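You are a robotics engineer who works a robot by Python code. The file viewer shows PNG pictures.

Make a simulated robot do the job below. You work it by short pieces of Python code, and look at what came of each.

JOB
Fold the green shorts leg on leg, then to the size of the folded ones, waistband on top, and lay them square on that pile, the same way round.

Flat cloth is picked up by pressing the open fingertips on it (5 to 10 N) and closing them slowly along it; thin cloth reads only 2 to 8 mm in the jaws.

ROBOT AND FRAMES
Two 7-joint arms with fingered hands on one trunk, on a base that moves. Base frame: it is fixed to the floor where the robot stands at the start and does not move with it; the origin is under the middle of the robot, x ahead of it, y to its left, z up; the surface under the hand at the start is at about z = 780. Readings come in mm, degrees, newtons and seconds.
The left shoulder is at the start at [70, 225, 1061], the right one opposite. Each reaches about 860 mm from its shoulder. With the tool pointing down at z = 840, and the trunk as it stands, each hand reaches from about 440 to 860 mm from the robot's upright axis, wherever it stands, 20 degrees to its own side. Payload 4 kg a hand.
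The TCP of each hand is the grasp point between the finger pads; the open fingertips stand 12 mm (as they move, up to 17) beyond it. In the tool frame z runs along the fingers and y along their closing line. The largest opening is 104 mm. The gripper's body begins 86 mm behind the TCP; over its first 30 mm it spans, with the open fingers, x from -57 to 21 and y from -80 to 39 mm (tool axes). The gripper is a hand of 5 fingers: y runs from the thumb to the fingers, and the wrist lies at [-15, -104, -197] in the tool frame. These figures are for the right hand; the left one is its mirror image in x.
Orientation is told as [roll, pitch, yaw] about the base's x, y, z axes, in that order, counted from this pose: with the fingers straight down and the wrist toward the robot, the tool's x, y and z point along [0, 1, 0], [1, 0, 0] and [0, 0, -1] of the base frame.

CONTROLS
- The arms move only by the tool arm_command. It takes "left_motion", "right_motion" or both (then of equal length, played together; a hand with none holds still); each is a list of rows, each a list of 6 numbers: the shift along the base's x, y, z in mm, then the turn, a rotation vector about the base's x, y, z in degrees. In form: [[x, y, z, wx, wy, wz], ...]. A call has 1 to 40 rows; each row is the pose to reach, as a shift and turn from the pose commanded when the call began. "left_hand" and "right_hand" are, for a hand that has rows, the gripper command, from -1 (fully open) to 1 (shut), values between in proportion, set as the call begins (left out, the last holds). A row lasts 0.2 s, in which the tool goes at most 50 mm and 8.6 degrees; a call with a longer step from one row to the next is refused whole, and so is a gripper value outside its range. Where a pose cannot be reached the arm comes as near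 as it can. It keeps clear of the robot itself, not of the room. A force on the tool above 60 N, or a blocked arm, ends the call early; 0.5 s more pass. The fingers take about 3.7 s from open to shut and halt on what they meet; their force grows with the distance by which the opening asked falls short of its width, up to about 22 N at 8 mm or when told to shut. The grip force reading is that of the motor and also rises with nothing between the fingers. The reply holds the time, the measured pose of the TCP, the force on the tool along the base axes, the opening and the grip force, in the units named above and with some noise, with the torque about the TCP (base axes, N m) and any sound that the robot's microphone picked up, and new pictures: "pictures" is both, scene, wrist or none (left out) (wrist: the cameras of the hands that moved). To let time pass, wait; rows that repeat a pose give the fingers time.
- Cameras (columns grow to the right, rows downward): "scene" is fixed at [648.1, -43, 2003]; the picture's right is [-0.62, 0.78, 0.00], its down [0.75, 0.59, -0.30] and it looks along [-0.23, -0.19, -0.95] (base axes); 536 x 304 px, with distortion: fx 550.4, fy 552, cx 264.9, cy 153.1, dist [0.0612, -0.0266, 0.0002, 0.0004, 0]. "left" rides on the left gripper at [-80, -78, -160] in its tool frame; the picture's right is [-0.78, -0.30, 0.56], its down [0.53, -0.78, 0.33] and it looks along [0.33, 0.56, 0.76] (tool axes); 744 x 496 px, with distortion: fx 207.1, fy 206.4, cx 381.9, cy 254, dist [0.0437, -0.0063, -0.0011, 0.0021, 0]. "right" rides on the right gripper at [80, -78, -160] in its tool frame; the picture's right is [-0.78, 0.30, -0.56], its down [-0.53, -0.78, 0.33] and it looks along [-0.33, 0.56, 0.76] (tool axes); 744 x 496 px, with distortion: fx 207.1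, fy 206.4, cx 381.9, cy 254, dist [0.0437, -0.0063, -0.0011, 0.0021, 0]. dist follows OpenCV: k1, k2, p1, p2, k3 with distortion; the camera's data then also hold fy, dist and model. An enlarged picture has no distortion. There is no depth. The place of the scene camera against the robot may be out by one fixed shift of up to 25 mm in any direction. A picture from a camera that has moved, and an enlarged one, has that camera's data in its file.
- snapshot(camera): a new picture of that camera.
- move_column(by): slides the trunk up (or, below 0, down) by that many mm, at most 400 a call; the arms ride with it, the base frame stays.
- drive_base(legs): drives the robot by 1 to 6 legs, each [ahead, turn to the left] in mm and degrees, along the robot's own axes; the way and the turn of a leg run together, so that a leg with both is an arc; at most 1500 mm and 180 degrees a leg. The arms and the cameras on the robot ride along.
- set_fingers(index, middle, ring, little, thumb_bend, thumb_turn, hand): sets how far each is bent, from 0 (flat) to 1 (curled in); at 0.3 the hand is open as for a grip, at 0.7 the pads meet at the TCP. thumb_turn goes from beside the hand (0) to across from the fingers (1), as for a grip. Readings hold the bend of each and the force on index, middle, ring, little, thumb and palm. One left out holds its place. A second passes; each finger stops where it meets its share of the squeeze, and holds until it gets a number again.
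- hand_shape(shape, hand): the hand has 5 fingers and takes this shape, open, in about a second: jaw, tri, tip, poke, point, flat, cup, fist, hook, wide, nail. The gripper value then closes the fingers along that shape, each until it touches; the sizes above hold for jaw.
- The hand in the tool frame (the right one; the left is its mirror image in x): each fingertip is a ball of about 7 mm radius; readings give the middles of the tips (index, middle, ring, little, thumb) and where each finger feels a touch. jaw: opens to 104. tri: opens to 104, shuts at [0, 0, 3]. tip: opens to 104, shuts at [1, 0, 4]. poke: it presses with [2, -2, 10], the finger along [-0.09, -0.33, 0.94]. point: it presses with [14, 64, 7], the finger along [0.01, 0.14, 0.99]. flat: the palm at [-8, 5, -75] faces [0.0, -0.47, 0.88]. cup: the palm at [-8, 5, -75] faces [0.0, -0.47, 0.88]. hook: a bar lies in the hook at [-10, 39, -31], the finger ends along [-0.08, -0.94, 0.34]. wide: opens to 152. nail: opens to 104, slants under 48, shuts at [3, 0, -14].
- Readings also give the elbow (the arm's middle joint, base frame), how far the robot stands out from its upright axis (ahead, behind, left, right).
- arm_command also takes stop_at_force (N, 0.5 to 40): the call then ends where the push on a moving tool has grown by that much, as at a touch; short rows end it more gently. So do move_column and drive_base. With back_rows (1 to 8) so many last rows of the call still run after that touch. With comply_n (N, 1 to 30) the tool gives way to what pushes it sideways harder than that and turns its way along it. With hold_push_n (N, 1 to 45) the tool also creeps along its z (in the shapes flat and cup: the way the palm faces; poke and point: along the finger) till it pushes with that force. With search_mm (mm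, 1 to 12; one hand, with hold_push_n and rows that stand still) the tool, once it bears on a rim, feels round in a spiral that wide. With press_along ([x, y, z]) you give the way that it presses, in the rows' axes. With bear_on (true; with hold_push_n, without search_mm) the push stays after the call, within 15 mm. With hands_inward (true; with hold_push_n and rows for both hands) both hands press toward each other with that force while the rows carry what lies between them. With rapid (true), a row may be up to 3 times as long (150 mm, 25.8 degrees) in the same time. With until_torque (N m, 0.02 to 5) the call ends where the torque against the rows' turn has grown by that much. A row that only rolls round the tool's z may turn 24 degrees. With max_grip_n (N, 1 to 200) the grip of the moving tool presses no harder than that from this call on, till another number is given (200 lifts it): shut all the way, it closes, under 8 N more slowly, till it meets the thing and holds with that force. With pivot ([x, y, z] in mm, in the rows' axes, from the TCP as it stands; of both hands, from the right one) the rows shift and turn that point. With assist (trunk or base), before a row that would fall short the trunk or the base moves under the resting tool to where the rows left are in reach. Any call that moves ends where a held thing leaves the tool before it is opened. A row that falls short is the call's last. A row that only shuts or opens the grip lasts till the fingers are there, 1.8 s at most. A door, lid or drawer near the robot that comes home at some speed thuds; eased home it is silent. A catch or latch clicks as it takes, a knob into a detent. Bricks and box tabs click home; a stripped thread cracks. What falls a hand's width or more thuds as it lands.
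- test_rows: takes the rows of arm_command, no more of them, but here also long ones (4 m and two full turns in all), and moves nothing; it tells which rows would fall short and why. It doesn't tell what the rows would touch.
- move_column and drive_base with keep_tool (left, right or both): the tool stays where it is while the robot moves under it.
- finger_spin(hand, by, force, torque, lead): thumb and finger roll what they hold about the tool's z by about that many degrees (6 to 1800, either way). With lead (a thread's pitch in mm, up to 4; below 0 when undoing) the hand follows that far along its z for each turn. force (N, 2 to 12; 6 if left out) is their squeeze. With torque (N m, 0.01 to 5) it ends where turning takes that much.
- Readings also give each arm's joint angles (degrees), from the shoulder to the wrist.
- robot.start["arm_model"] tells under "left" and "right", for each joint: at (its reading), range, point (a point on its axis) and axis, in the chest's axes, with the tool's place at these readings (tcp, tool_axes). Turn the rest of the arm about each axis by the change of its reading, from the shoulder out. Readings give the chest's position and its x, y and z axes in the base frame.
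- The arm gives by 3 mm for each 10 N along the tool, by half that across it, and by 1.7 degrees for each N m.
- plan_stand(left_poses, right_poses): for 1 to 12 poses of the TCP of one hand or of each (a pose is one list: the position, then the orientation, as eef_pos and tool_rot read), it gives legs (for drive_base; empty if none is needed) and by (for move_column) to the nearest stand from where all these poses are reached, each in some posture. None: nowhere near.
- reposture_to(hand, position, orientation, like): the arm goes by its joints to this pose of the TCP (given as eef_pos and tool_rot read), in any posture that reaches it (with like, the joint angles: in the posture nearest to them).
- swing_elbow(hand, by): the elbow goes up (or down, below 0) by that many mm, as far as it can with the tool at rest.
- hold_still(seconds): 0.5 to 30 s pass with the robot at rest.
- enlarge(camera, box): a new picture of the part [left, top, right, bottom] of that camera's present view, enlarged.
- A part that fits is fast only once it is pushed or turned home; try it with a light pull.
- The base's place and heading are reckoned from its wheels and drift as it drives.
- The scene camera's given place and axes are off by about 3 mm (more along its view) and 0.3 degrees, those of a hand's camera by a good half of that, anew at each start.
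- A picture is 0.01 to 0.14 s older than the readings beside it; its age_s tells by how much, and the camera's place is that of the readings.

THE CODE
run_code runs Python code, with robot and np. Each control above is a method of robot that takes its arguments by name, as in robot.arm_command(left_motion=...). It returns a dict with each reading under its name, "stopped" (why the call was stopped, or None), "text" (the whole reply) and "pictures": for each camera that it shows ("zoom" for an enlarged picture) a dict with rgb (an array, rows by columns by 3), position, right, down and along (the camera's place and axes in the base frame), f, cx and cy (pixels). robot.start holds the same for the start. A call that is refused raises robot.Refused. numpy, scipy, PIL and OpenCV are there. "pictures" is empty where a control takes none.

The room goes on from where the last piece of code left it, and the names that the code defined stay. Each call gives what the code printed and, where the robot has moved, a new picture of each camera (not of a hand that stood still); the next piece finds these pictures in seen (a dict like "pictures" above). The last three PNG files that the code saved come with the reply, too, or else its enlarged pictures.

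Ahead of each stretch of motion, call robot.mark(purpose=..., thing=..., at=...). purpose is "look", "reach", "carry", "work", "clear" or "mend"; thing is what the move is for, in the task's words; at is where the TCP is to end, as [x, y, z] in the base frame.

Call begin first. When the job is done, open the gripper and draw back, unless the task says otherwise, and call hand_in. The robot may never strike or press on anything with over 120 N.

Request:
begin()

```text
The code runs in /workdir/runs/start0.
time: 0.0
left_eef_pos: [572.3, 73.4, 1015.3]
left_tool_rot: [-0.1, 0.0, 0.0]
left_force: [0.0, 0.0, 0.0]
left_torque: [0.0, 0.0, 0.0]
left_grip_width: 103.7
left_finger_force: 0.0
left_shape: jaw
left_bend: [0.3, 0.3, 0.3, 0.3, 0.3, 0.97]
left_finger forces: [0.0, 0.0, 0.0, 0.0, 0.0, 0.0]
left_fingertips: [[-6.1, 58.0, 2.6], [10.3, 59.3, 4.0], [27.9, 59.4, -0.1], [43.2, 57.1, -18.8], [0.1, -58.8, 2.0]]
left_joint angles: [95.8, 27.4, -70.3, 98.8, 63.3, -97.7, 64.8]
left_elbow: [369.1, 360.0, 1098.0]
right_eef_pos: [400.0, -436.0, 1090.8]
right_tool_rot: [-0.1, 0.0, -0.1]
right_force: [0.0, 0.0, 0.0]
right_torque: [0.0, 0.0, 0.0]
right_grip_width: 103.7
right_finger_force: 0.1
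right_shape: jaw
right_bend: [0.3, 0.3, 0.3, 0.3, 0.3, 0.97]
right_finger forces: [0.1, 0.0, 0.1, 0.0, 0.1, 0.0]
right_fingertips: [[6.6, 58.0, 3.5], [-10.6, 59.0, 4.9], [-27.7, 58.3, 0.3], [-42.7, 56.9, -19.3], [0.1, -58.8, 2.0]]
right_joint angles: [33.2, 114.7, -6.1, 111.9, 110.0, -72.3, 18.3]
right_elbow: [12.0, -526.0, 1185.0]
trunk travel left (down, up): [-556.0, 384.0]
robot x, y, heading: [-0.3, 3.1, 0.0]
stands out: [650.0, 270.0, 430.0, 600.0]
chest position: [0.2, -0.2, 1060.6]
chest axes: [[1.0, 0.0, -0.0001], [0.0, 1.0, 0.0001], [0.0001, -0.0001, 1.0]]
at 0 s; pictures: scene, right, left
```

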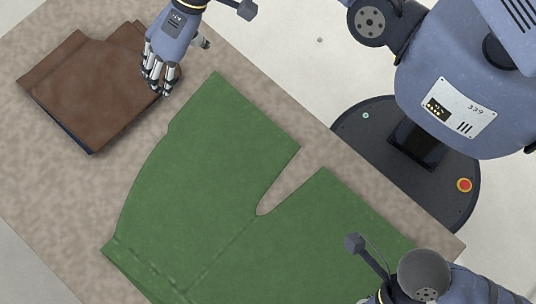

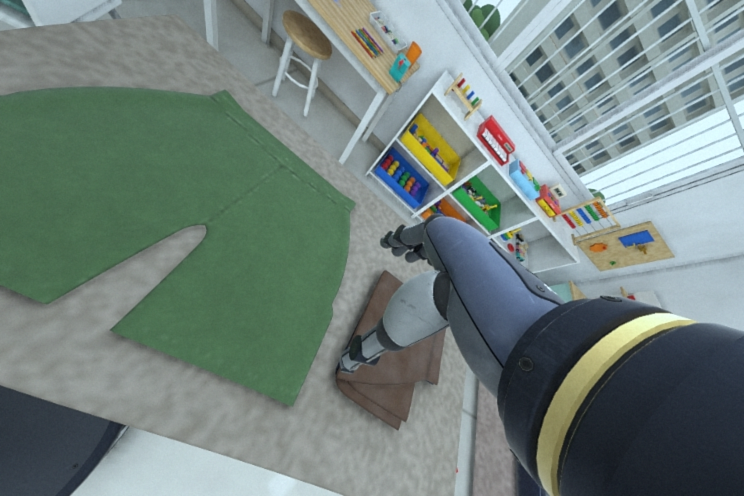

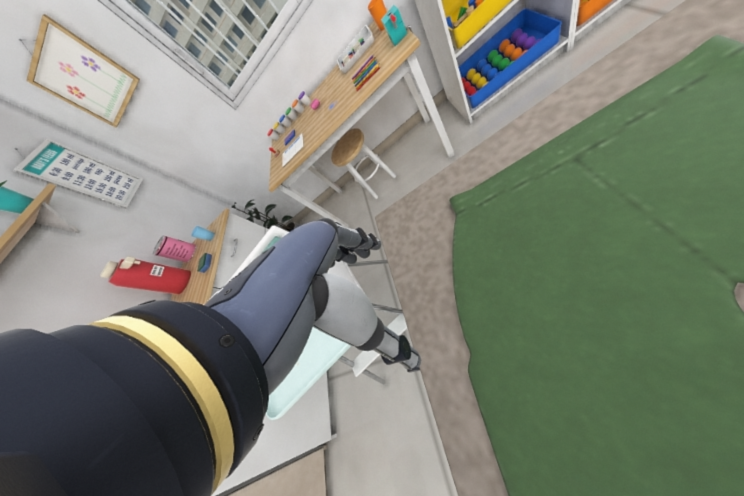

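```python
import numpy as np, cv2
from PIL import Image
print(robot.start.keys())
for k,p in robot.start['pictures'].items():
    print(k,{a:(b if a!='rgb' else b.shape) for a,b in p.items()})
print(robot.start['arm_model'])
r=robot.enlarge(camera='scene',box=[0,0,200,170])
print({a:(b if a!='rgb' else b.shape) for a,b in r['pictures']['zoom'].items()})
Image.fromarray(r['pictures']['zoom']['rgb']).save('z1.png')
r2=robot.enlarge(camera='scene',box=[80,50,480,304])
Image.fromarray(r2['pictures']['zoom']['rgb']).save('z2.png')
r3=robot.enlarge(camera='right',box=[300,240,480,450])
Image.fromarray(r3['pictures']['zoom']['rgb']).save('z3.png')
```

```text
dict_keys(['stopped', 'text', 'time', 'left_eef_pos', 'left_tool_rot', 'left_force', 'left_torque', 'left_grip_width', 'left_finger_force', 'left_shape', 'left_bend', 'left_finger forces', 'left_fingertips', 'left_joint angles', 'left_elbow', 'right_eef_pos', 'right_tool_rot', 'right_force', 'right_torque', 'right_grip_width', 'right_finger_force', 'right_shape', 'right_bend', 'right_finger forces', 'right_fingertips', 'right_joint angles', 'right_elbow', 'trunk travel left (down, up)', 'robot x, y, heading', 'stands out', 'chest position', 'chest axes', 'pictures', 'arm_model'])
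scene {'position': array([ 648.1,  -43. , 2003. ]), 'right': array([-0.6208,  0.784 ,  0.    ]), 'down': array([ 0.7483,  0.5926, -0.2982]), 'along': array([-0.2338, -0.1851, -0.9545]), 'f': 550.4, 'cx': 264.9, 'cy': 153.1, 'fy': 552.0, 'dist': array([ 0.0612, -0.0266,  0.0002,  0.0004,  0.    ]), 'model': 'radial', 'age_s': 0.028, 'rgb': (304, 536, 3)}
right {'position': array([ 321.5, -355.7, 1250.7]), 'right': array([ 0.2947, -0.7752,  0.5588]), 'down': array([-0.7777, -0.5344, -0.3312]), 'along': array([ 0.5554, -0.3369, -0.7603]), 'f': 207.1, 'cx': 381.9, 'cy': 254.0, 'fy': 206.4, 'dist': array([ 0.0437, -0.0063, -0.0011,  0.0021,  0.    ]), 'model': 'radial', 'age_s': 0.016, 'rgb': (496, 744, 3)}
left {'position': array([ 494.4,   -6.8, 1174.6]), 'right': array([-0.2958, -0.7774, -0.5551]), 'down': array([-0.7768,  0.5339, -0.3339]), 'along': array([ 0.556 ,  0.3324, -0.7618]), 'f': 207.1, 'cx': 381.9, 'cy': 254.0, 'fy': 206.4, 'dist': array([ 0.0437, -0.0063, -0.0011,  0.0021,  0.    ]), 'model': 'radial', 'age_s': 0.017, 'rgb': (496, 744, 3)}
{'left': {'at': [95.75, 27.38, -70.25, 98.81, 63.33, -97.67, 64.81], 'range': [[-66.0, 170.0], [-23.0, 147.0], [-147.0, 147.0], [2.0, 144.0], [-164.0, 164.0], [-115.0, 115.0], [-172.0, 172.0]], 'point': [[69.9, 155.1, 0.1], [69.9, 225.1, 0.0], [157.3, 270.7, 8.9], [369.3, 360.2, 37.0], [413.5, 277.8, 75.8], [467.6, 88.9, 152.1], [500.7, 88.8, 108.1]], 'axis': [[0.0, -1.0, 0.0001], [-0.1004, 0.0001, 0.995], [-0.8835, -0.4599, -0.0891], [0.2491, -0.3002, -0.9208], [-0.2568, 0.8963, -0.3616], [-0.7227, -0.4265, -0.5439], [-0.6017, 0.001, 0.7987]], 'slides': [False, False, False, False, False, False, False], 'tcp': [572.0, 73.6, -45.2], 'tool_axes': [[-0.0002, 1.0, -0.0014], [1.0, 0.0002, -0.0001], [-0.0001, -0.0014, -1.0]]}, 'right':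 {'at': [33.2, 114.7, -6.07, 111.92, 109.95, -72.26, 18.3], 'range': [[-66.0, 170.0], [-23.0, 147.0], [-147.0, 147.0], [2.0, 144.0], [-164.0, 164.0], [-115.0, 115.0], [-172.0, 172.0]], 'point': [[69.9, -154.9, 0.1], [69.9, -224.9, 0.1], [47.2, -314.8, 34.7], [12.0, -525.5, 124.8], [104.3, -513.1, 164.5], [295.3, -450.3, 227.8], [328.4, -450.4, 183.8]], 'axis': [[0.0, -1.0, 0.0001], [-0.8367, -0.0001, -0.5476], [-0.2289, -0.9084, 0.3498], [-0.4063, 0.4157, 0.8137], [0.9061, 0.2983, 0.3], [0.2495, -0.9495, 0.1903], [0.6014, -0.002, -0.7989]], 'slides': [False, False, False, False, False, False, False], 'tcp': [399.6, -435.7, 30.5], 'tool_axes': [[0.0013, 1.0, -0.0015], [1.0, -0.0013, -0.0005], [-0.0005, -0.0015, -1.0]]}}
{'position': array([ 648.1,  -43. , 2003. ]), 'right': array([-0.6208,  0.784 ,  0.    ]), 'down': array([ 0.7483,  0.5926, -0.2982]), 'along': array([-0.2338, -0.1851, -0.9545]), 'f': 999.2, 'cx': 487.2, 'cy': 275.6, 'age_s': 0.028, 'rgb': (306, 536, 3)}
at 0 s; pictures: z1.png, z2.png, z3.png
```

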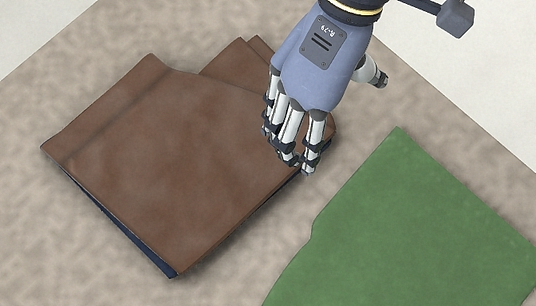

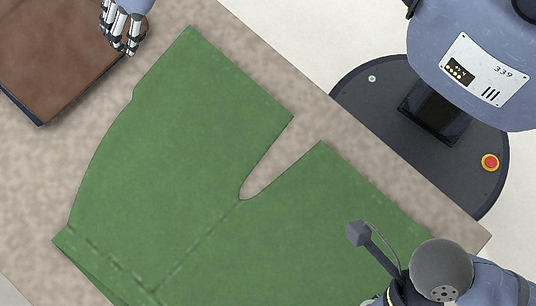

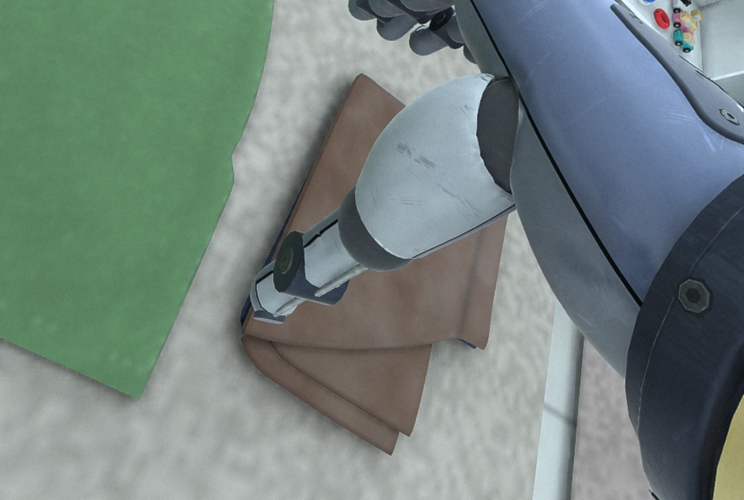

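```python
def proj(p,P):
    P=np.asarray(P,float); d=P-np.array(p['position'])
    x=d@p['right']; y=d@p['down']; z=d@p['along']
    z=np.where(z<1,np.nan,z)
    x=x/z;y=y/z
    if 'dist' in p:
        k1,k2,p1,p2,k3=p['dist']; r2=x*x+y*y
        c=1+k1*r2+k2*r2**2+k3*r2**3
        xd=x*c+2*p1*x*y+p2*(r2+2*x*x); yd=y*c+p1*(r2+2*y*y)+2*p2*x*y
        bad=r2>5.5
        x=np.where(bad,np.nan,xd);y=np.where(bad,np.nan,yd)
    return np.stack([p['cx']+p['f']*x,p['cy']+p.get('fy',p['f'])*y],-1)
def ray(p,u,v):
    K=np.array([[p['f'],0,p['cx']],[0,p.get('fy',p['f']),p['cy']],[0,0,1]])
    if 'dist' in p:
        x,y=cv2.undistortPointsIter(np.array([[[u,v]]],float),K,np.array(p['dist']),None,None,(3,100,1e-9))[0,0]
    else:
        x=(u-K[0,2])/K[0,0];y=(v-K[1,2])/K[1,1]
    d=x*np.array(p['right'])+y*np.array(p['down'])+np.array(p['along'])
    return d/np.linalg.norm(d)
def bp(p,u,v,z=780):
    d=ray(p,u,v);o=np.array(p['position']);return o+d*(z-o[2])/d[2]
def tri(obs):
    A=np.zeros((3,3));b=np.zeros(3)
    for p,u,v in obs:
        d=ray(p,u,v);M=np.eye(3)-np.outer(d,d);A+=M;b+=M@np.array(p['position'])
    X=np.linalg.solve(A,b)
    res=[np.linalg.norm(np.cross(X-np.array(p['position']),ray(p,u,v))) for p,u,v in obs]
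    return X.round(1),np.round(res,1)
def ortho(p,z=780,xr=(200,950),yr=(-800,450),s=1.0,grid=50,name=None):
    xs=np.arange(xr[1],xr[0],-1/s);ys=np.arange(yr[1],yr[0],-1/s)
    X,Y=np.meshgrid(xs,ys,indexing='ij')
    uv=proj(p,np.stack([X,Y,np.full_like(X,z)],-1))
    uv=np.nan_to_num(uv,nan=-10).astype(np.float32)
    im=cv2.remap(np.ascontiguousarray(p['rgb']),uv[...,0],uv[...,1],cv2.INTER_CUBIC)
    if grid:
        ov=im.copy()
        for x in range(int(np.ceil(xr[0]/grid)*grid),xr[1],grid):
            r=int(round((xr[1]-x)*s));cv2.line(ov,(0,r),(im.shape[1],r),(255,255,255),1)
        for y in range(int(np.ceil(yr[0]/grid)*grid),yr[1],grid):
            c=int(round((yr[1]-y)*s));cv2.line(ov,(c,0),(c,im.shape[0]),(255,255,255),1)
        im=cv2.addWeighted(im,0.78,ov,0.22,0)
        for x in range(int(np.ceil(xr[0]/grid)*grid),xr[1],grid):
            r=int(round((xr[1]-x)*s));cv2.putText(im,str(x),(2,r-2),0,0.4,(255,255,0),1)
        for y in range(int(np.ceil(yr[0]/grid)*grid),yr[1],grid):
            c=int(round((yr[1]-y)*s));cv2.putText(im,str(y),(c+2,12),0,0.4,(255,255,0),1)
    if name: Image.fromarray(im).save(name)
    return im
S0=robot.start['pictures']
for k in S0: ortho(S0[k],name='o_%s.png'%k)
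```

```text
at 0 s; pictures: o_scene.png, o_right.png, o_left.png
```

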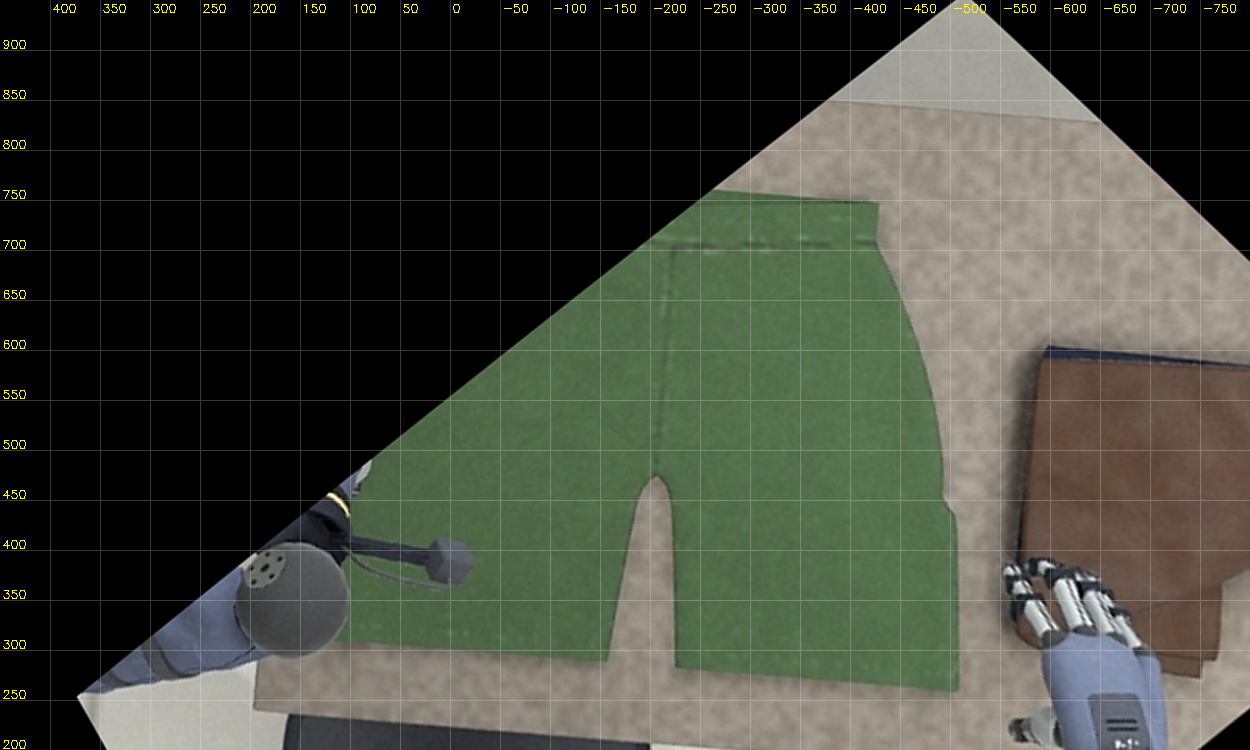

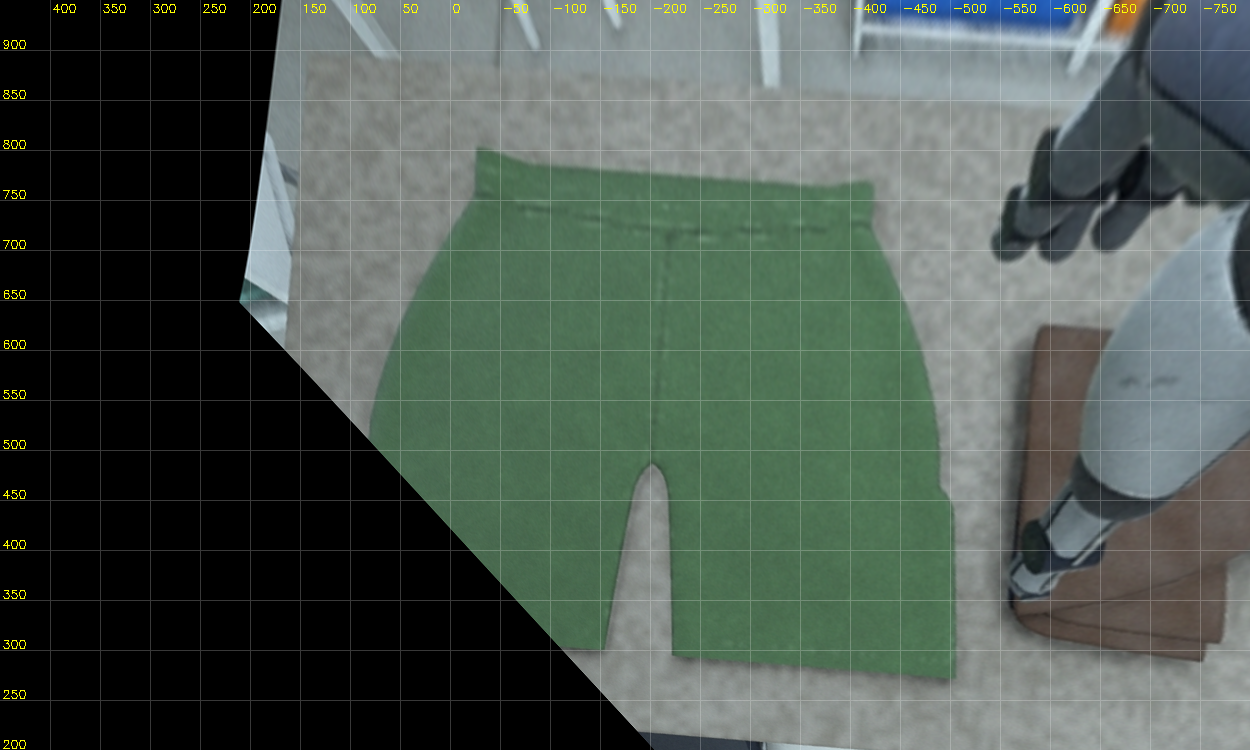

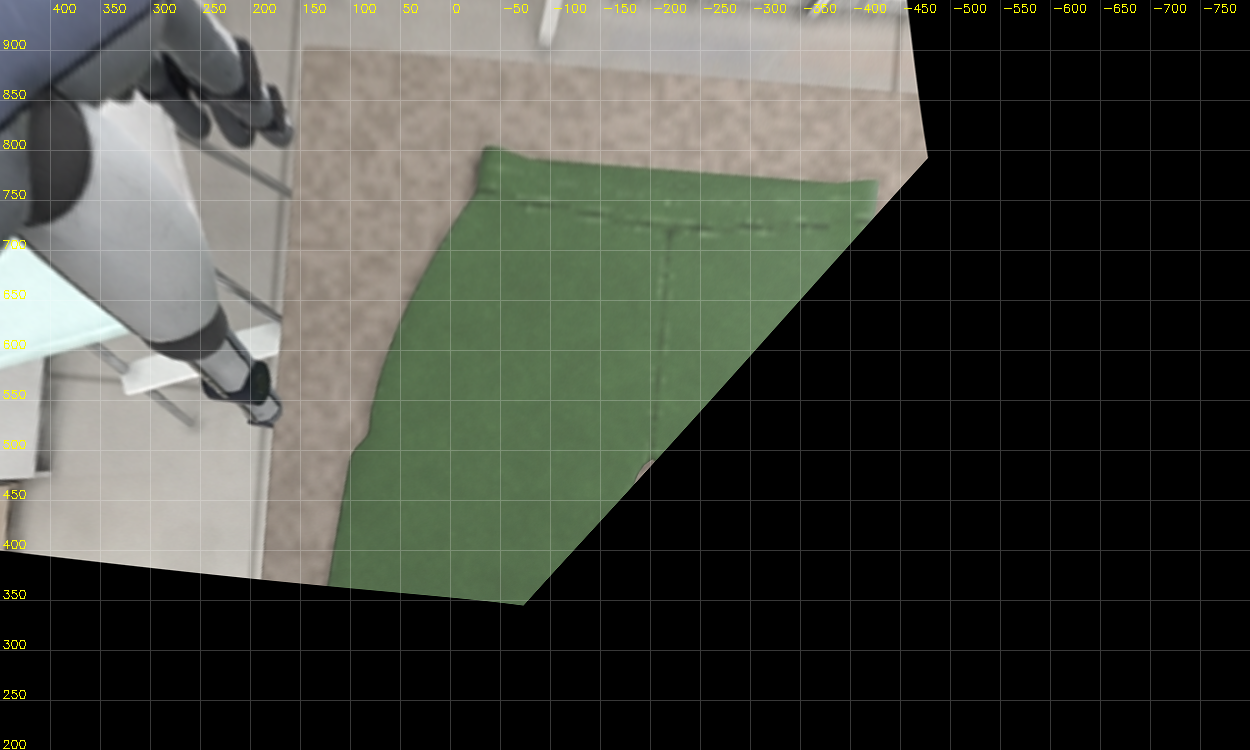

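```python
za=robot.enlarge(camera='scene',box=[5,10,195,165])['pictures']['zoom']
ortho(za,z=810,xr=(220,680),yr=(-920,-480),s=2,name='a.png')
zb=robot.enlarge(camera='scene',box=[5,20,105,120])['pictures']['zoom']
zc=robot.enlarge(camera='scene',box=[55,5,155,70])['pictures']['zoom']
zd=robot.enlarge(camera='scene',box=[50,100,150,165])['pictures']['zoom']
ze=robot.enlarge(camera='scene',box=[110,40,210,110])['pictures']['zoom']
im=np.vstack([np.hstack([cv2.resize(zb['rgb'],(536,306)),cv2.resize(zc['rgb'],(536,306))]),np.hstack([cv2.resize(zd['rgb'],(536,306)),cv2.resize(ze['rgb'],(536,306))])])
Image.fromarray(im).save('b.png')
zf=robot.enlarge(camera='right',box=[325,340,455,440])['pictures']['zoom']
Image.fromarray(zf['rgb']).save('c.png')
```

```text
at 0 s; pictures: a.png, b.png, c.png
```

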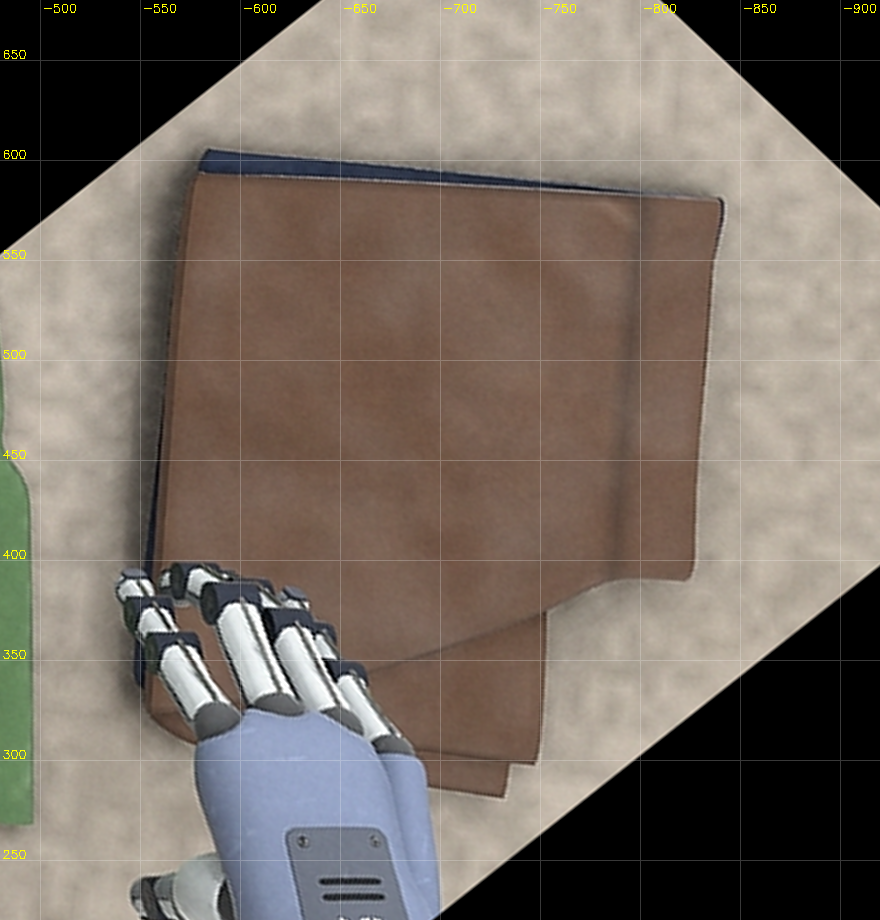

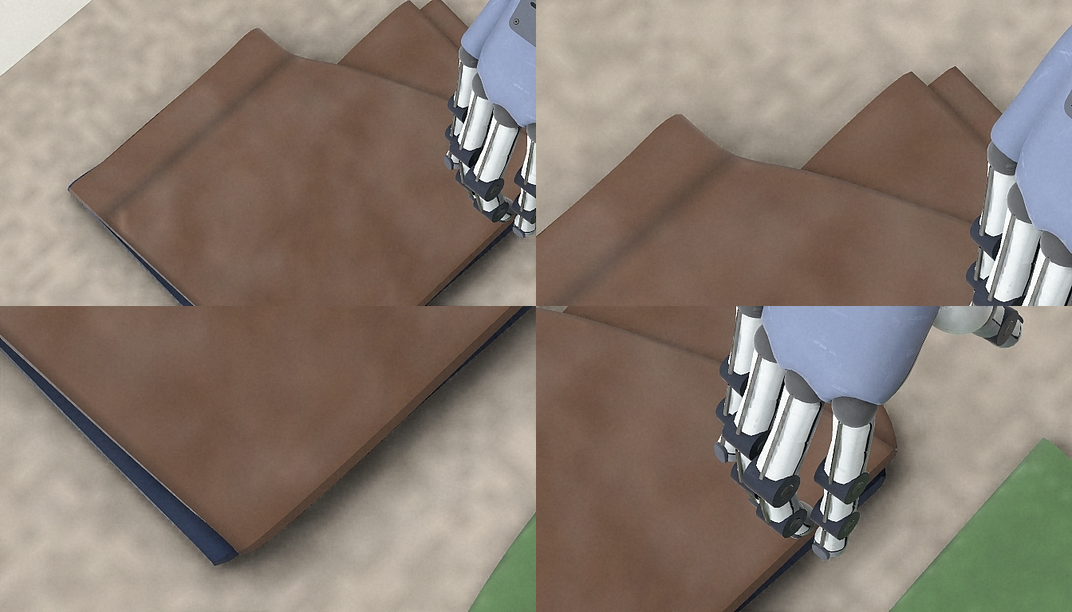

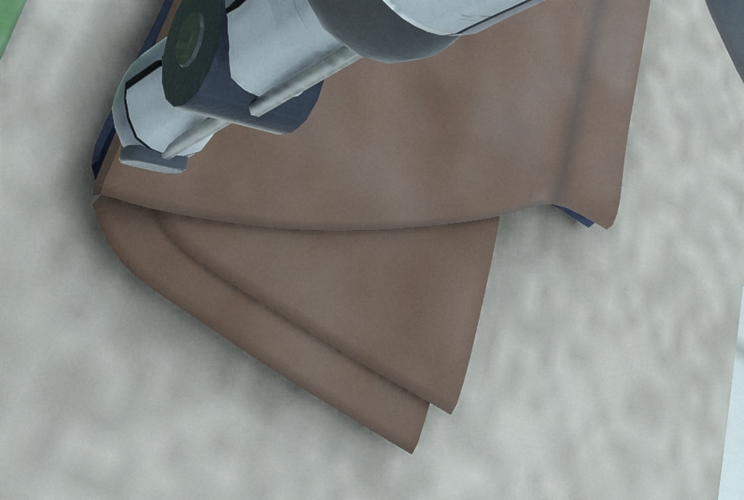

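```python
z1=robot.enlarge(camera='left',box=[430,140,590,250])['pictures']['zoom']
z2=robot.enlarge(camera='right',box=[90,210,330,420])['pictures']['zoom']
z3=robot.enlarge(camera='scene',box=[90,215,190,304])['pictures']['zoom']
z4=robot.enlarge(camera='scene',box=[320,80,536,304])['pictures']['zoom']
Image.fromarray(z1['rgb']).save('a.png');Image.fromarray(z2['rgb']).save('b.png')
Image.fromarray(np.vstack([z3['rgb'],z4['rgb']]) if z3['rgb'].shape[1]==z4['rgb'].shape[1] else z4['rgb']).save('c.png')
```

```text
at 0 s; pictures: a.png, b.png, c.png
```

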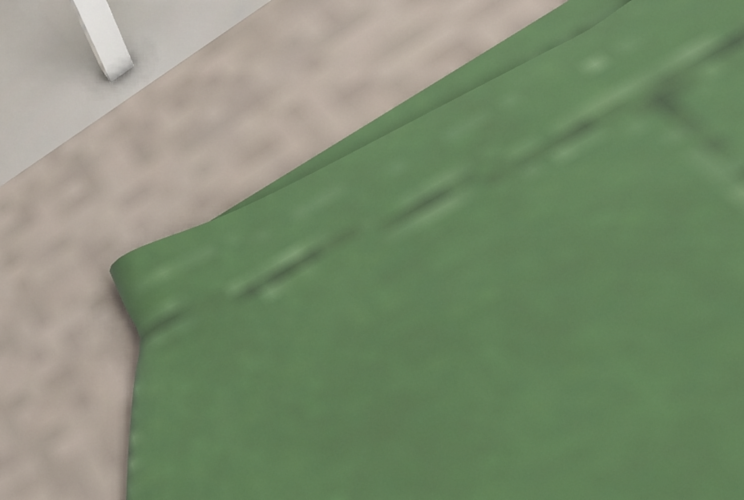

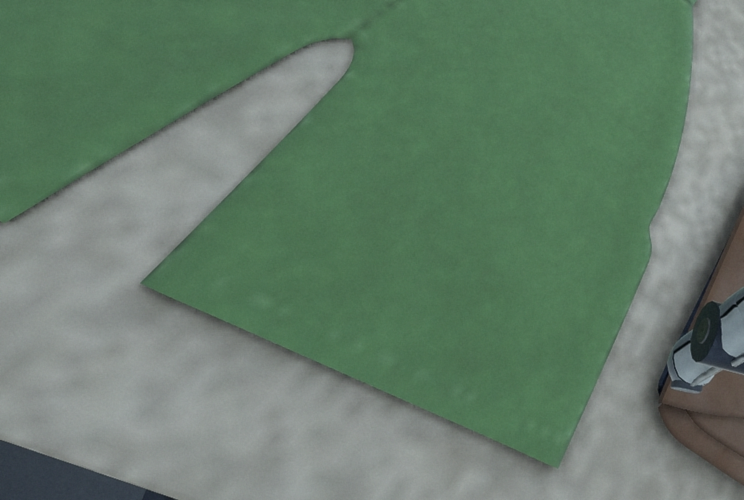

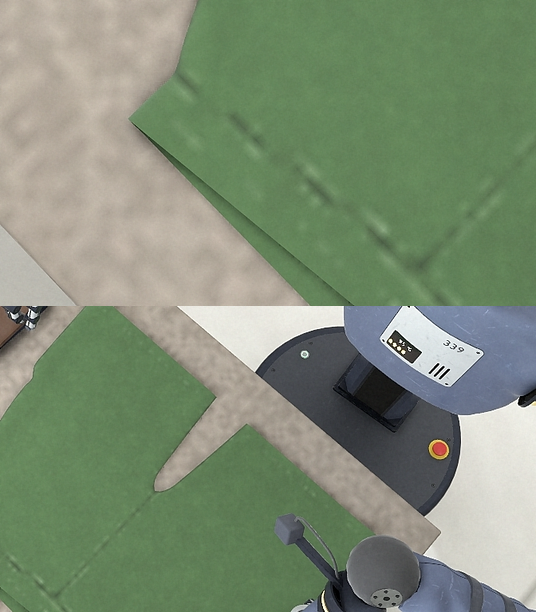

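```python
from scipy.spatial.transform import Rotation as Rot
from scipy.optimize import least_squares
def gmask(rgb):
    f=rgb.astype(float); g=f[...,1]-0.5*(f[...,0]+f[...,2])
    return g
# outlines on the table plane
def outline(p,z=783,xr=(200,950),yr=(-800,450)):
    im=ortho(p,z=z,xr=xr,yr=yr,grid=0)
    m=(gmask(im)>16).astype(np.uint8)
    m=cv2.morphologyEx(m,cv2.MORPH_OPEN,np.ones((3,3),np.uint8))
    cs,_=cv2.findContours(m,cv2.RETR_EXTERNAL,cv2.CHAIN_APPROX_NONE)
    c=max(cs,key=cv2.contourArea)
    ap=cv2.approxPolyDP(c,3,True)[:,0]
    return np.stack([xr[1]-ap[:,1],yr[1]-ap[:,0]],-1)
for k in S0: print(k,outline(S0[k]).tolist())
print(tri([(z1,112,268),(S0['right'],222,90)]))
print(tri([(S0['left'],724,37),(S0['right'],355,204)]))
print(bp(z2,142,286),bp(z2,558,467),bp(z2,352,42))
print(bp(z4,215,397-306),bp(z4,247,424-306),bp(z4,157,491-306),bp(z4,440,532-306),bp(z3,129,119))
print(robot.plan_stand(left_poses=[[770,-50,790,0,0,-90],[770,-220,950,0,0,-90],[750,-420,800,0,0,-90]],right_poses=[[350,110,790,0,0,-45],[330,-190,1000,0,0,-45],[300,-490,800,0,0,-45]]))
```

```text
scene [[746, -426], [760, -261], [491, 78], [462, 88], [451, 98], [419, 97], [404, 27], [415, 10], [409, -14], [382, -24], [365, -10], [359, 11], [374, 71], [393, 103], [382, 107], [348, 99], [311, 112], [290, -152], [295, -157], [452, -186], [466, -193], [476, -207], [467, -216], [439, -223], [284, -228], [261, -505], [428, -504], [454, -490], [529, -486], [605, -467], [707, -423]]
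right [[799, -32], [751, -27], [664, 28], [593, 59], [536, 75], [509, 78], [305, -110], [302, -155], [464, -185], [477, -192], [486, -205], [472, -216], [453, -220], [296, -224], [273, -503], [439, -502], [467, -487], [516, -487], [606, -468], [721, -420], [764, -420], [762, -345], [784, -78]]
left [[766, -424], [766, -353], [789, -77], [800, -49], [798, -36], [758, -28], [673, 27], [595, 62], [552, 75], [516, 80], [489, 99], [366, 120], [347, -73], [465, -181], [483, -189], [500, -213], [730, -419]]
(array([788.8, -32.3, 790.5]), array([3.2, 3.2]))
(array([ 756.1, -421.8,  785.3]), array([0.9, 0.9]))
[ 293.85354312 -223.86658238  780.        ] [ 272.3233079  -506.02553321  780.        ] [ 484.33641664 -205.53124453  780.        ]
[ 284.63324029 -225.53997887  780.        ] [ 289.21816209 -154.55008307  780.        ] [ 471.99772712 -201.98622925  780.        ] [241.71807316 196.30600082 780.        ] [ 747.17119971 -427.03269136  780.        ]
{'stopped': None, 'text': 'legs: None\nby: None', 'legs': None, 'by': None, 'pictures': {}}
at 0 s; pictures: scene
```

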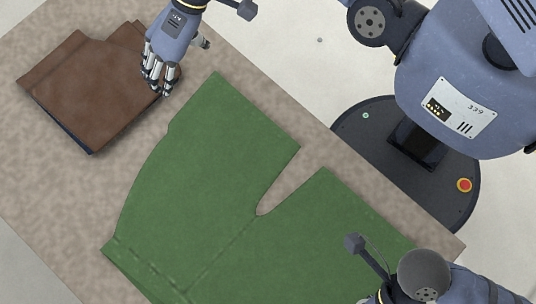

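```python
AM=robot.start['arm_model']
R0=np.array([[0,1,0],[1,0,0],[0,0,-1]],float).T
def Rrpy(rpy): return Rot.from_euler('xyz',rpy,degrees=True).as_matrix()@R0
def rpyR(R): return Rot.from_matrix(R@R0.T).as_euler('xyz',degrees=True)
def rodr(a,t):
    K=np.array([[0,-a[2],a[1]],[a[2],0,-a[0]],[-a[1],a[0],0]]);return np.eye(3)+np.sin(t)*K+(1-np.cos(t))*K@K
MM={h:dict(at=np.array(AM[h]['at']),pt=np.array(AM[h]['point']),ax=np.array(AM[h]['axis'])/np.linalg.norm(AM[h]['axis'],axis=1)[:,None],tcp=np.array(AM[h]['tcp']),R=np.array(AM[h]['tool_axes']).T,rg=np.array(AM[h]['range'])) for h in AM}
def fk(h,q):
    m=MM[h];R=np.eye(3);t=np.zeros(3);P=[];A=[]
    for i in range(7):
        P.append(R@m['pt'][i]+t);A.append(R@m['ax'][i])
        Ri=rodr(m['ax'][i],np.radians(q[i]-m['at'][i]))
        t=R@(m['pt'][i]-Ri@m['pt'][i])+t;R=R@Ri
    return R@m['tcp']+t,R@m['R'],np.array(P),np.array(A)
for h in MM:
    p,R,P,A=fk(h,MM[h]['at']);print(h,np.linalg.norm(np.diff(P,axis=0),axis=1).round(0),np.linalg.norm(P[3]-P[1]),np.linalg.norm(P[5]-P[3]),(R.T@(P[5]-p)).round(0),(R.T@(P[6]-p)).round(0),(R.T@A[6]).round(2))
    p,R,P,A=fk(h,[0,0,0,0,0,0,0]);print(P.round(0),A.round(2),p.round(0))
import inspect
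t=robot.test_rows(left_motion=[[200,-120,-220,0,0,-90]])
print(t['text']);print(t.keys())
t=robot.test_rows(right_motion=[[-50,550,-300,0,0,0]])
print(t['text'])
```

```text
left [ 70.  99. 232. 101. 211.  55.] 330.54707682870225 310.6679738885229 [  15. -104. -197.] [  15.  -71. -153.] [ 0.  -0.6 -0.8]
[[  70.  155.    0.]
 [  70.  225.    0.]
 [  70.  225.  -99.]
 [  90.  225. -330.]
 [  70.  225. -429.]
 [  70.  225. -640.]
 [  70.  225. -695.]] [[ 0. -1.  0.]
 [ 1.  0.  0.]
 [-0.  0.  1.]
 [ 0. -1.  0.]
 [-0.  0.  1.]
 [ 0. -1.  0.]
 [-0.  0.  1.]] [  35.  210. -860.]
right [ 70.  99. 232. 101. 211.  55.] 330.54933066034187 310.68139628886695 [ -15. -104. -197.] [ -15.  -71. -153.] [-0.   0.6  0.8]
[[  70. -155.    0.]
 [  70. -225.    0.]
 [  70. -225.  -99.]
 [  90. -225. -330.]
 [  70. -225. -429.]
 [  70. -225. -640.]
 [  70. -225. -695.]] [[ 0. -1.  0.]
 [-1. -0. -0.]
 [ 0. -0. -1.]
 [-0. -1.  0.]
 [ 0. -0. -1.]
 [-0. -1.  0.]
 [ 0. -0. -1.]] [  35. -210. -860.]
left hand would fall short: row 1 (row 1: the arm is stretched; short by 82.0 mm and 22.0 degrees; no clear posture reaches the last pose from here; it does with the base 200.0 mm ahead and 0.0 to the left; with assist the robot looks for a place from which the rows are in reach)
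left fingertips at the last pose, as now bent (base frame): [[766.0, -105.0, 792.0], [783.0, -106.0, 791.0], [800.0, -107.0, 795.0], [815.0, -104.0, 814.0], [772.0, 12.0, 793.0]]
dict_keys(['stopped', 'text', 'left hand would fall short', 'left fingertips at the last pose, as now bent (base frame)', 'pictures'])
right hand would fall short: row 1 (row 1: joint 4 at its end (1 is at the shoulder); short by 387.0 mm and 0.0 degrees; another posture of the arm reaches the last pose; with assist the robot looks for a place from which the rows are in reach)
right fingertips at the last pose, as now bent (base frame): [[408.0, 120.0, 788.0], [409.0, 103.0, 787.0], [409.0, 86.0, 791.0], [407.0, 71.0, 810.0], [291.0, 114.0, 789.0]]
at 0 s; pictures: scene
```

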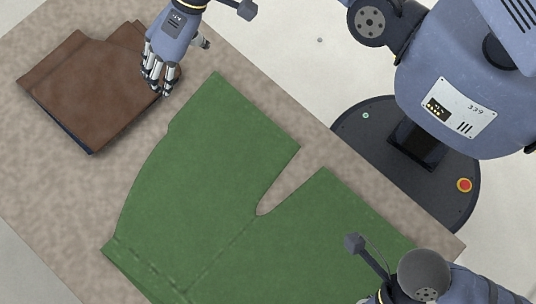

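```python
def Rx(t):c,s=np.cos(t),np.sin(t);return np.array([[1,0,0],[0,c,-s],[0,s,c]])
def Ry(t):c,s=np.cos(t),np.sin(t);return np.array([[c,0,s],[0,1,0],[-s,0,c]])
def Rz(t):c,s=np.cos(t),np.sin(t);return np.array([[c,-s,0],[s,c,0],[0,0,1]])
Z={}
for h in MM:
    p,R,P,A=fk(h,[0]*7);Z[h]=dict(R=R,w=R.T@(P[5]-p),S=P[1],sg=1 if h=='left' else -1)
U0=np.array([20,0,-330.]);F0=np.array([-20,0,-310.])
q4s=np.radians(np.linspace(8,144,400));D4=np.array([np.linalg.norm(U0+Ry(-t)@F0) for t in q4s])
PS=np.radians(np.arange(-180,180,7.5))
def ik_all(h,p,R):
    "chest frame; returns q (n,7), elbow(n,3), wrist, margin"
    z=Z[h];sg=z['sg'];W=p+R@z['w'];v=W-z['S'];d=np.linalg.norm(v)
    if d>D4[0] or d<D4[-1]: return None
    q4=np.interp(-d,-D4,q4s);v0=U0+Ry(-q4)@F0;a=v0/np.linalg.norm(v0);b=v/d
    B0=np.stack([a,[0,1,0],np.cross(a,[0,1,0])],1)
    e=np.cross([0,0,1.],b);e/=np.linalg.norm(e)+1e-9;f=np.cross(b,e)
    E=np.cos(PS)[:,None]*e+np.sin(PS)[:,None]*f
    B=np.stack([np.tile(b,(len(PS),1)),E,np.cross(b,E)],2)
    Rs=B@B0.T
    # Rs=Ry(a)Rx(b)Rz(c)
    bb=np.arcsin(np.clip(-Rs[:,1,2],-1,1));aa=np.arctan2(Rs[:,0,2],Rs[:,2,2]);cc=np.arctan2(Rs[:,1,0],Rs[:,1,1])
    Rw=np.transpose(Rs@Ry(-q4),(0,2,1))@(R@z['R'].T)
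    b6=np.arccos(np.clip(Rw[:,2,2],-1,1));a5=np.arctan2(Rw[:,1,2],Rw[:,0,2]);c7=np.arctan2(Rw[:,2,1],-Rw[:,2,0])
    out=[];wr=lambda x:(x+np.pi)%(2*np.pi)-np.pi
    for (A1,A2,A3) in ((aa,bb,cc),(aa+np.pi,np.pi-bb,cc+np.pi)):
        for (A5,A6,A7) in ((a5,b6,c7),(a5+np.pi,-b6,c7+np.pi)):
            out.append(np.degrees(wr(np.stack([-A1,sg*A2,sg*A3,np.full_like(A1,q4),sg*A5,-A6,sg*A7],1))))
    q=np.concatenate(out);El=np.tile(z['S']+Rs@U0,(4,1))
    rg=MM[h]['rg'];mg=np.minimum(q-rg[:,0],rg[:,1]-q).min(1)
    return q,El,W,mg
for h in MM:
    q,El,W,mg=ik_all(h,MM[h]['tcp'],MM[h]['R']);i=np.argmin(np.abs(q-MM[h]['at']).sum(1));print(q[i].round(0),MM[h]['at'],El[i].round(0))
def torso_d(P):
    d=np.abs(P-np.array([0,0,-90.]))-np.array([50,100,170.]);return np.linalg.norm(np.maximum(d,0),axis=-1)-75
def toChest(st,p,R):
    x,y,hd,cz=st;Q=Rz(np.radians(hd));return Q.T@(np.array(p,float)-np.array([x,y,cz])),Q.T@R
def best(h,st,p,R,neg6=True):
    pc,Rc=toChest(st,p,R);r=ik_all(h,pc,Rc)
    if r is None: return -50,None,None,None
    q,El,W,mg=r;S=Z[h]['S']
    ts=np.array([0.5,0.75,1])[:,None,None]
    cl=np.minimum(torso_d(S+(El-S)*ts).min(0)-50,torso_d(El+(W-El)*np.array([.33,.66,1])[:,None,None]).min(0)-45)
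    cl=np.minimum(cl,El[:,2]+st[3]-880)
    cl=np.minimum(cl,torso_d(pc)-60)
    sc=np.minimum(mg,cl/2)
    if neg6: sc=np.where(q[:,5]>15,-99,sc)
    i=np.argmax(sc);return sc[i],q[i],El[i],W
print(bp(S0['right'],470,400),bp(S0['right'],457,490))
for u,v in [(331,128),(345,106),(385,95),(480,185),(472,218),(456,234)]: print(bp(S0['scene'],u,v,250).round(0),bp(S0['scene'],u,v,150).round(0))
print(best('left',(0,0,0,1061),[572,73,1015],Rrpy([0,0,0])))
```

```text
[  93.   27.  -67.   99.   61. -100.   64.] [ 95.75  27.38 -70.25  98.81  63.33 -97.67  64.81] [372. 356.  25.]
[ 33. 114.  -6. 112. 110. -73.  18.] [ 33.2  114.7   -6.07 111.92 109.95 -72.26  18.3 ] [  13. -526.  123.]
[ 408.71011219 -993.0001702   780.        ] [ 223.04450087 -956.97914643  780.        ]
[  10. -263.  250.] [ -26. -275.  150.]
[ -83. -273.  250.] [-125. -286.  150.]
[-201. -189.  250.] [-250. -197.  150.]
[-130.  232.  250.] [-175.  248.  150.]
[-22. 269. 250.] [-60. 287. 150.]
[ 53. 257. 250.] [ 19. 274. 150.]
(np.float64(39.89417826866271), array([ 123.97356809,   27.86979234, -107.10582173,   98.82766691,
         84.29444282,  -72.17244872,   72.24984616]), array([322.43055017, 362.46494118, 163.23555737]), array([467.53350518,  88.05314358, 151.27343667]))
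at 0 s; pictures: none, as the robot has not moved
```

```python
import time, itertools
a0=np.radians(-4.65);uu=np.array([np.cos(a0),np.sin(a0)]);nn=np.array([-np.sin(a0),np.cos(a0)]);C0=np.array([484,-204.])
def SP(al,lat,z): return np.r_[C0+al*uu+lat*nn,z]
# grip points in shorts coordinates
gW=(255,168);gH=(-150,288)
def fold_pt(g,th,k=0.95): return SP(g[0],g[1]*np.cos(th),795+k*g[1]*np.sin(th))
def wristok(h,st,p,yaws,tilts=((0,0),)):
    b=(-99,None)
    for yw in yaws:
        for ro,pi in tilts:
            R=Rz(np.radians(yw))@Rrpy([ro,pi,0])
            s=best(h,st,p,R)[0]
            if s>b[0]: b=(round(float(s),1),yw,ro,pi)
    return b
t0=time.time()
res=[]
for hd in (-15,-30,-45,-60,-75,-90):
  for y in range(-300,401,100):
    for off in (235,280):
      x=253+0.081*(y-196)-off
      for cz in (1060,1160):
        st=(x,y,hd,cz)
        s0=wristok('left',st,fold_pt(gW,0),(-60,-75,-90));s1=wristok('right',st,fold_pt(gH,0),(-30,-50,-70,-90))
        e0=wristok('left',st,fold_pt(gW,np.pi),(-45,-60,-90),((0,0),(0,-30)));e1=wristok('right',st,fold_pt(gH,np.pi),(-45,-70,-90))
        res.append((st,s0,s1,e0,e1))
print(time.time()-t0)
print('all');[print(r) for r in sorted(res,key=lambda r:-min(k[0] for k in r[1:]))[:8]]
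print('start');[print(r) for r in sorted(res,key=lambda r:-min(k[0] for k in r[1:3]))[:14]]
print('end');[print(r) for r in sorted(res,key=lambda r:-min(k[0] for k in r[3:]))[:14]]
```

```text
0.6706576347351074
all
((18.324000000000012, 200, -60, 1060), (66.3, -75, 0, 0), (1.0, -30, 0, 0), (27.2, -45, 0, -30), (41.2, -45, 0, 0))
((10.22399999999999, 100, -45, 1060), (64.1, -60, 0, 0), (-4.5, -30, 0, 0), (37.7, -45, 0, -30), (46.7, -45, 0, 0))
((2.1239999999999952, 0, -30, 1160), (57.5, -60, 0, 0), (-6.1, -30, 0, 0), (13.9, -45, 0, -30), (30.9, -70, 0, 0))
((10.22399999999999, 100, -60, 1160), (67.3, -75, 0, 0), (-8.6, -30, 0, 0), (50.1, -45, 0, -30), (41.8, -45, 0, 0))
((18.324000000000012, 200, -75, 1060), (49.7, -75, 0, 0), (-8.6, -30, 0, 0), (55.2, -45, 0, -30), (3.6, -45, 0, 0))
((2.1239999999999952, 0, -30, 1060), (62.0, -60, 0, 0), (-10.8, -30, 0, 0), (31.6, -60, 0, -30), (24.4, -90, 0, 0))
((-42.876000000000005, 0, -30, 1060), (47.3, -60, 0, 0), (-11.8, -30, 0, 0), (11.6, -45, 0, -30), (30.2, -70, 0, 0))
((10.22399999999999, 100, -60, 1060), (62.6, -75, 0, 0), (-13.3, -30, 0, 0), (52.9, -60, 0, -30), (44.4, -45, 0, 0))
start
((34.524, 400, -60, 1060), (39.9, -60, 0, 0), (29.8, -30, 0, 0), (-50.0, -45, 0, 0), (-50.0, -45, 0, 0))
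((26.423999999999978, 300, -45, 1160), (29.8, -60, 0, 0), (27.8, -30, 0, 0), (-50.0, -45, 0, 0), (39.8, -70, 0, 0))
((34.524, 400, -60, 1160), (25.6, -60, 0, 0), (30.5, -30, 0, 0), (-50.0, -45, 0, 0), (-50.0, -45, 0, 0))
((26.423999999999978, 300, -45, 1060), (42.6, -60, 0, 0), (23.4, -30, 0, 0), (-50.0, -45, 0, 0), (50.1, -70, 0, 0))
((18.324000000000012, 200, -30, 1060), (38.1, -60, 0, 0), (19.7, -30, 0, 0), (-50.0, -45, 0, 0), (51.2, -45, 0, 0))
((18.324000000000012, 200, -30, 1160), (22.6, -60, 0, 0), (19.3, -30, 0, 0), (-50.0, -45, 0, 0), (57.8, -45, 0, 0))
((26.423999999999978, 300, -60, 1160), (56.8, -60, 0, 0), (19.0, -30, 0, 0), (-50.0, -45, 0, 0), (-50.0, -45, 0, 0))
((26.423999999999978, 300, -60, 1060), (62.7, -60, 0, 0), (16.1, -30, 0, 0), (-50.0, -45, 0, 0), (-50.0, -45, 0, 0))
((34.524, 400, -75, 1160), (51.9, -60, 0, 0), (15.2, -30, 0, 0), (-50.0, -45, 0, 0), (-50.0, -45, 0, 0))
((18.324000000000012, 200, -45, 1160), (55.6, -60, 0, 0), (15.0, -30, 0, 0), (-50.0, -45, 0, 0), (63.5, -45, 0, 0))
((34.524, 400, -75, 1060), (60.4, -60, 0, 0), (14.1, -30, 0, 0), (-50.0, -45, 0, 0), (-50.0, -45, 0, 0))
((10.22399999999999, 100, -15, 1060), (20.4, -60, 0, 0), (13.4, -30, 0, 0), (-50.0, -45, 0, 0), (27.6, -90, 0, 0))
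((-18.576000000000022, 300, -60, 1160), (39.0, -60, 0, 0), (13.0, -30, 0, 0), (-50.0, -45, 0, 0), (-50.0, -45, 0, 0))
((-26.675999999999988, 200, -45, 1160), (36.0, -60, 0, 0), (12.5, -30, 0, 0), (-50.0, -45, 0, 0), (55.8, -45, 0, 0))
end
((10.22399999999999, 100, -60, 1060), (62.6, -75, 0, 0), (-13.3, -30, 0, 0), (52.9, -60, 0, -30), (44.4, -45, 0, 0))
((-42.876000000000005, 0, -45, 1060), (64.0, -60, 0, 0), (-23.2, -30, 0, 0), (52.0, -45, 0, -30), (42.8, -45, 0, 0))
((10.22399999999999, 100, -60, 1160), (67.3, -75, 0, 0), (-8.6, -30, 0, 0), (50.1, -45, 0, -30), (41.8, -45, 0, 0))
((2.1239999999999952, 0, -60, 1060), (46.4, -60, 0, 0), (-27.6, -30, 0, 0), (60.7, -45, 0, 0), (41.5, -45, 0, 0))
((2.1239999999999952, 0, -45, 1160), (69.5, -60, 0, 0), (-16.1, -30, 0, 0), (52.3, -45, 0, -30), (40.4, -45, 0, 0))
((2.1239999999999952, 0, -60, 1160), (53.7, -90, 0, 0), (-25.6, -30, 0, 0), (70.2, -45, 0, -30), (39.9, -45, 0, 0))
((-50.976, -100, -45, 1160), (55.4, -60, 0, 0), (-43.8, -30, 0, 0), (60.0, -45, 0, -30), (39.0, -45, 0, 0))
((-42.876000000000005, 0, -45, 1160), (57.2, -60, 0, 0), (-19.6, -30, 0, 0), (37.9, -45, 0, -30), (49.4, -45, 0, 0))
((10.22399999999999, 100, -45, 1060), (64.1, -60, 0, 0), (-4.5, -30, 0, 0), (37.7, -45, 0, -30), (46.7, -45, 0, 0))
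((-34.77600000000001, 100, -60, 1060), (65.4, -60, 0, 0), (-17.3, -30, 0, 0), (51.9, -45, 0, -30), (36.1, -45, 0, 0))
((-50.976, -100, -45, 1060), (58.1, -60, 0, 0), (-42.8, -30, 0, 0), (53.8, -60, 0, -30), (35.7, -45, 0, 0))
((-42.876000000000005, 0, -60, 1060), (53.7, -75, 0, 0), (-32.2, -30, 0, 0), (58.7, -60, 0, -30), (33.9, -45, 0, 0))
((2.1239999999999952, 0, -45, 1060), (62.5, -60, 0, 0), (-20.2, -30, 0, 0), (52.0, -60, 0, -30), (33.7, -45, 0, 0))
((-5.975999999999999, -100, -60, 1060), (40.0, -75, 0, 0), (-46.7, -30, 0, 0), (67.2, -60, 0, 0), (33.5, -45, 0, 0))
at 0 s; pictures: none, as the robot has not moved
```

```python
def pose(p,rpy): return [float(v) for v in np.r_[p,rpy]]
for gh in [(-150,288),(-125,283)]:
  for yh0,yw0,ywe,pe in [(-30,-75,-60,-20),(-45,-75,-45,0),(-15,-60,-45,-30)]:
    Lp=[pose(fold_pt(gW,0),[0,0,yw0]),pose(fold_pt(gW,np.pi/2),[0,0,-60]),pose(fold_pt(gW,np.pi),[0,pe,ywe])]
    Rp=[pose(fold_pt(gh,0),[0,0,yh0]),pose(fold_pt(gh,np.pi/2),[0,0,-40]),pose(fold_pt(gh,np.pi),[0,0,-50])]
    r=robot.plan_stand(left_poses=Lp,right_poses=Rp);print(gh,yh0,yw0,ywe,pe,r['legs'],r['by'])
    r=robot.plan_stand(left_poses=Lp[:1],right_poses=Rp[:1]);print('   start only',r['legs'],r['by'])
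    r=robot.plan_stand(right_poses=Rp[:1]);print('   right only',r['legs'],r['by'])
```

```text
(-150, 288) -30 -75 -60 -20 None None
   start only [[0.0, 71.6], [474.3, 0.0], [0.0, -161.6]] 0.0
   right only [] 0.0
(-150, 288) -45 -75 -45 0 None None
   start only [[0.0, 71.6], [474.3, 0.0], [0.0, -161.6]] 0.0
   right only [] 0.0
(-150, 288) -15 -60 -45 -30 None None
   start only [[0.0, -15.0]] -100.0
   right only [] 0.0
(-125, 283) -30 -75 -60 -20 None None
   start only [[0.0, 71.6], [474.3, 0.0], [0.0, -161.6]] 0.0
   right only [] 0.0
(-125, 283) -45 -75 -45 0 None None
   start only [[0.0, 71.6], [474.3, 0.0], [0.0, -161.6]] 0.0
   right only [] 0.0
(-125, 283) -15 -60 -45 -30 None None
   start only [[0.0, -15.0]] -100.0
   right only [] 0.0
at 0 s; pictures: scene
```

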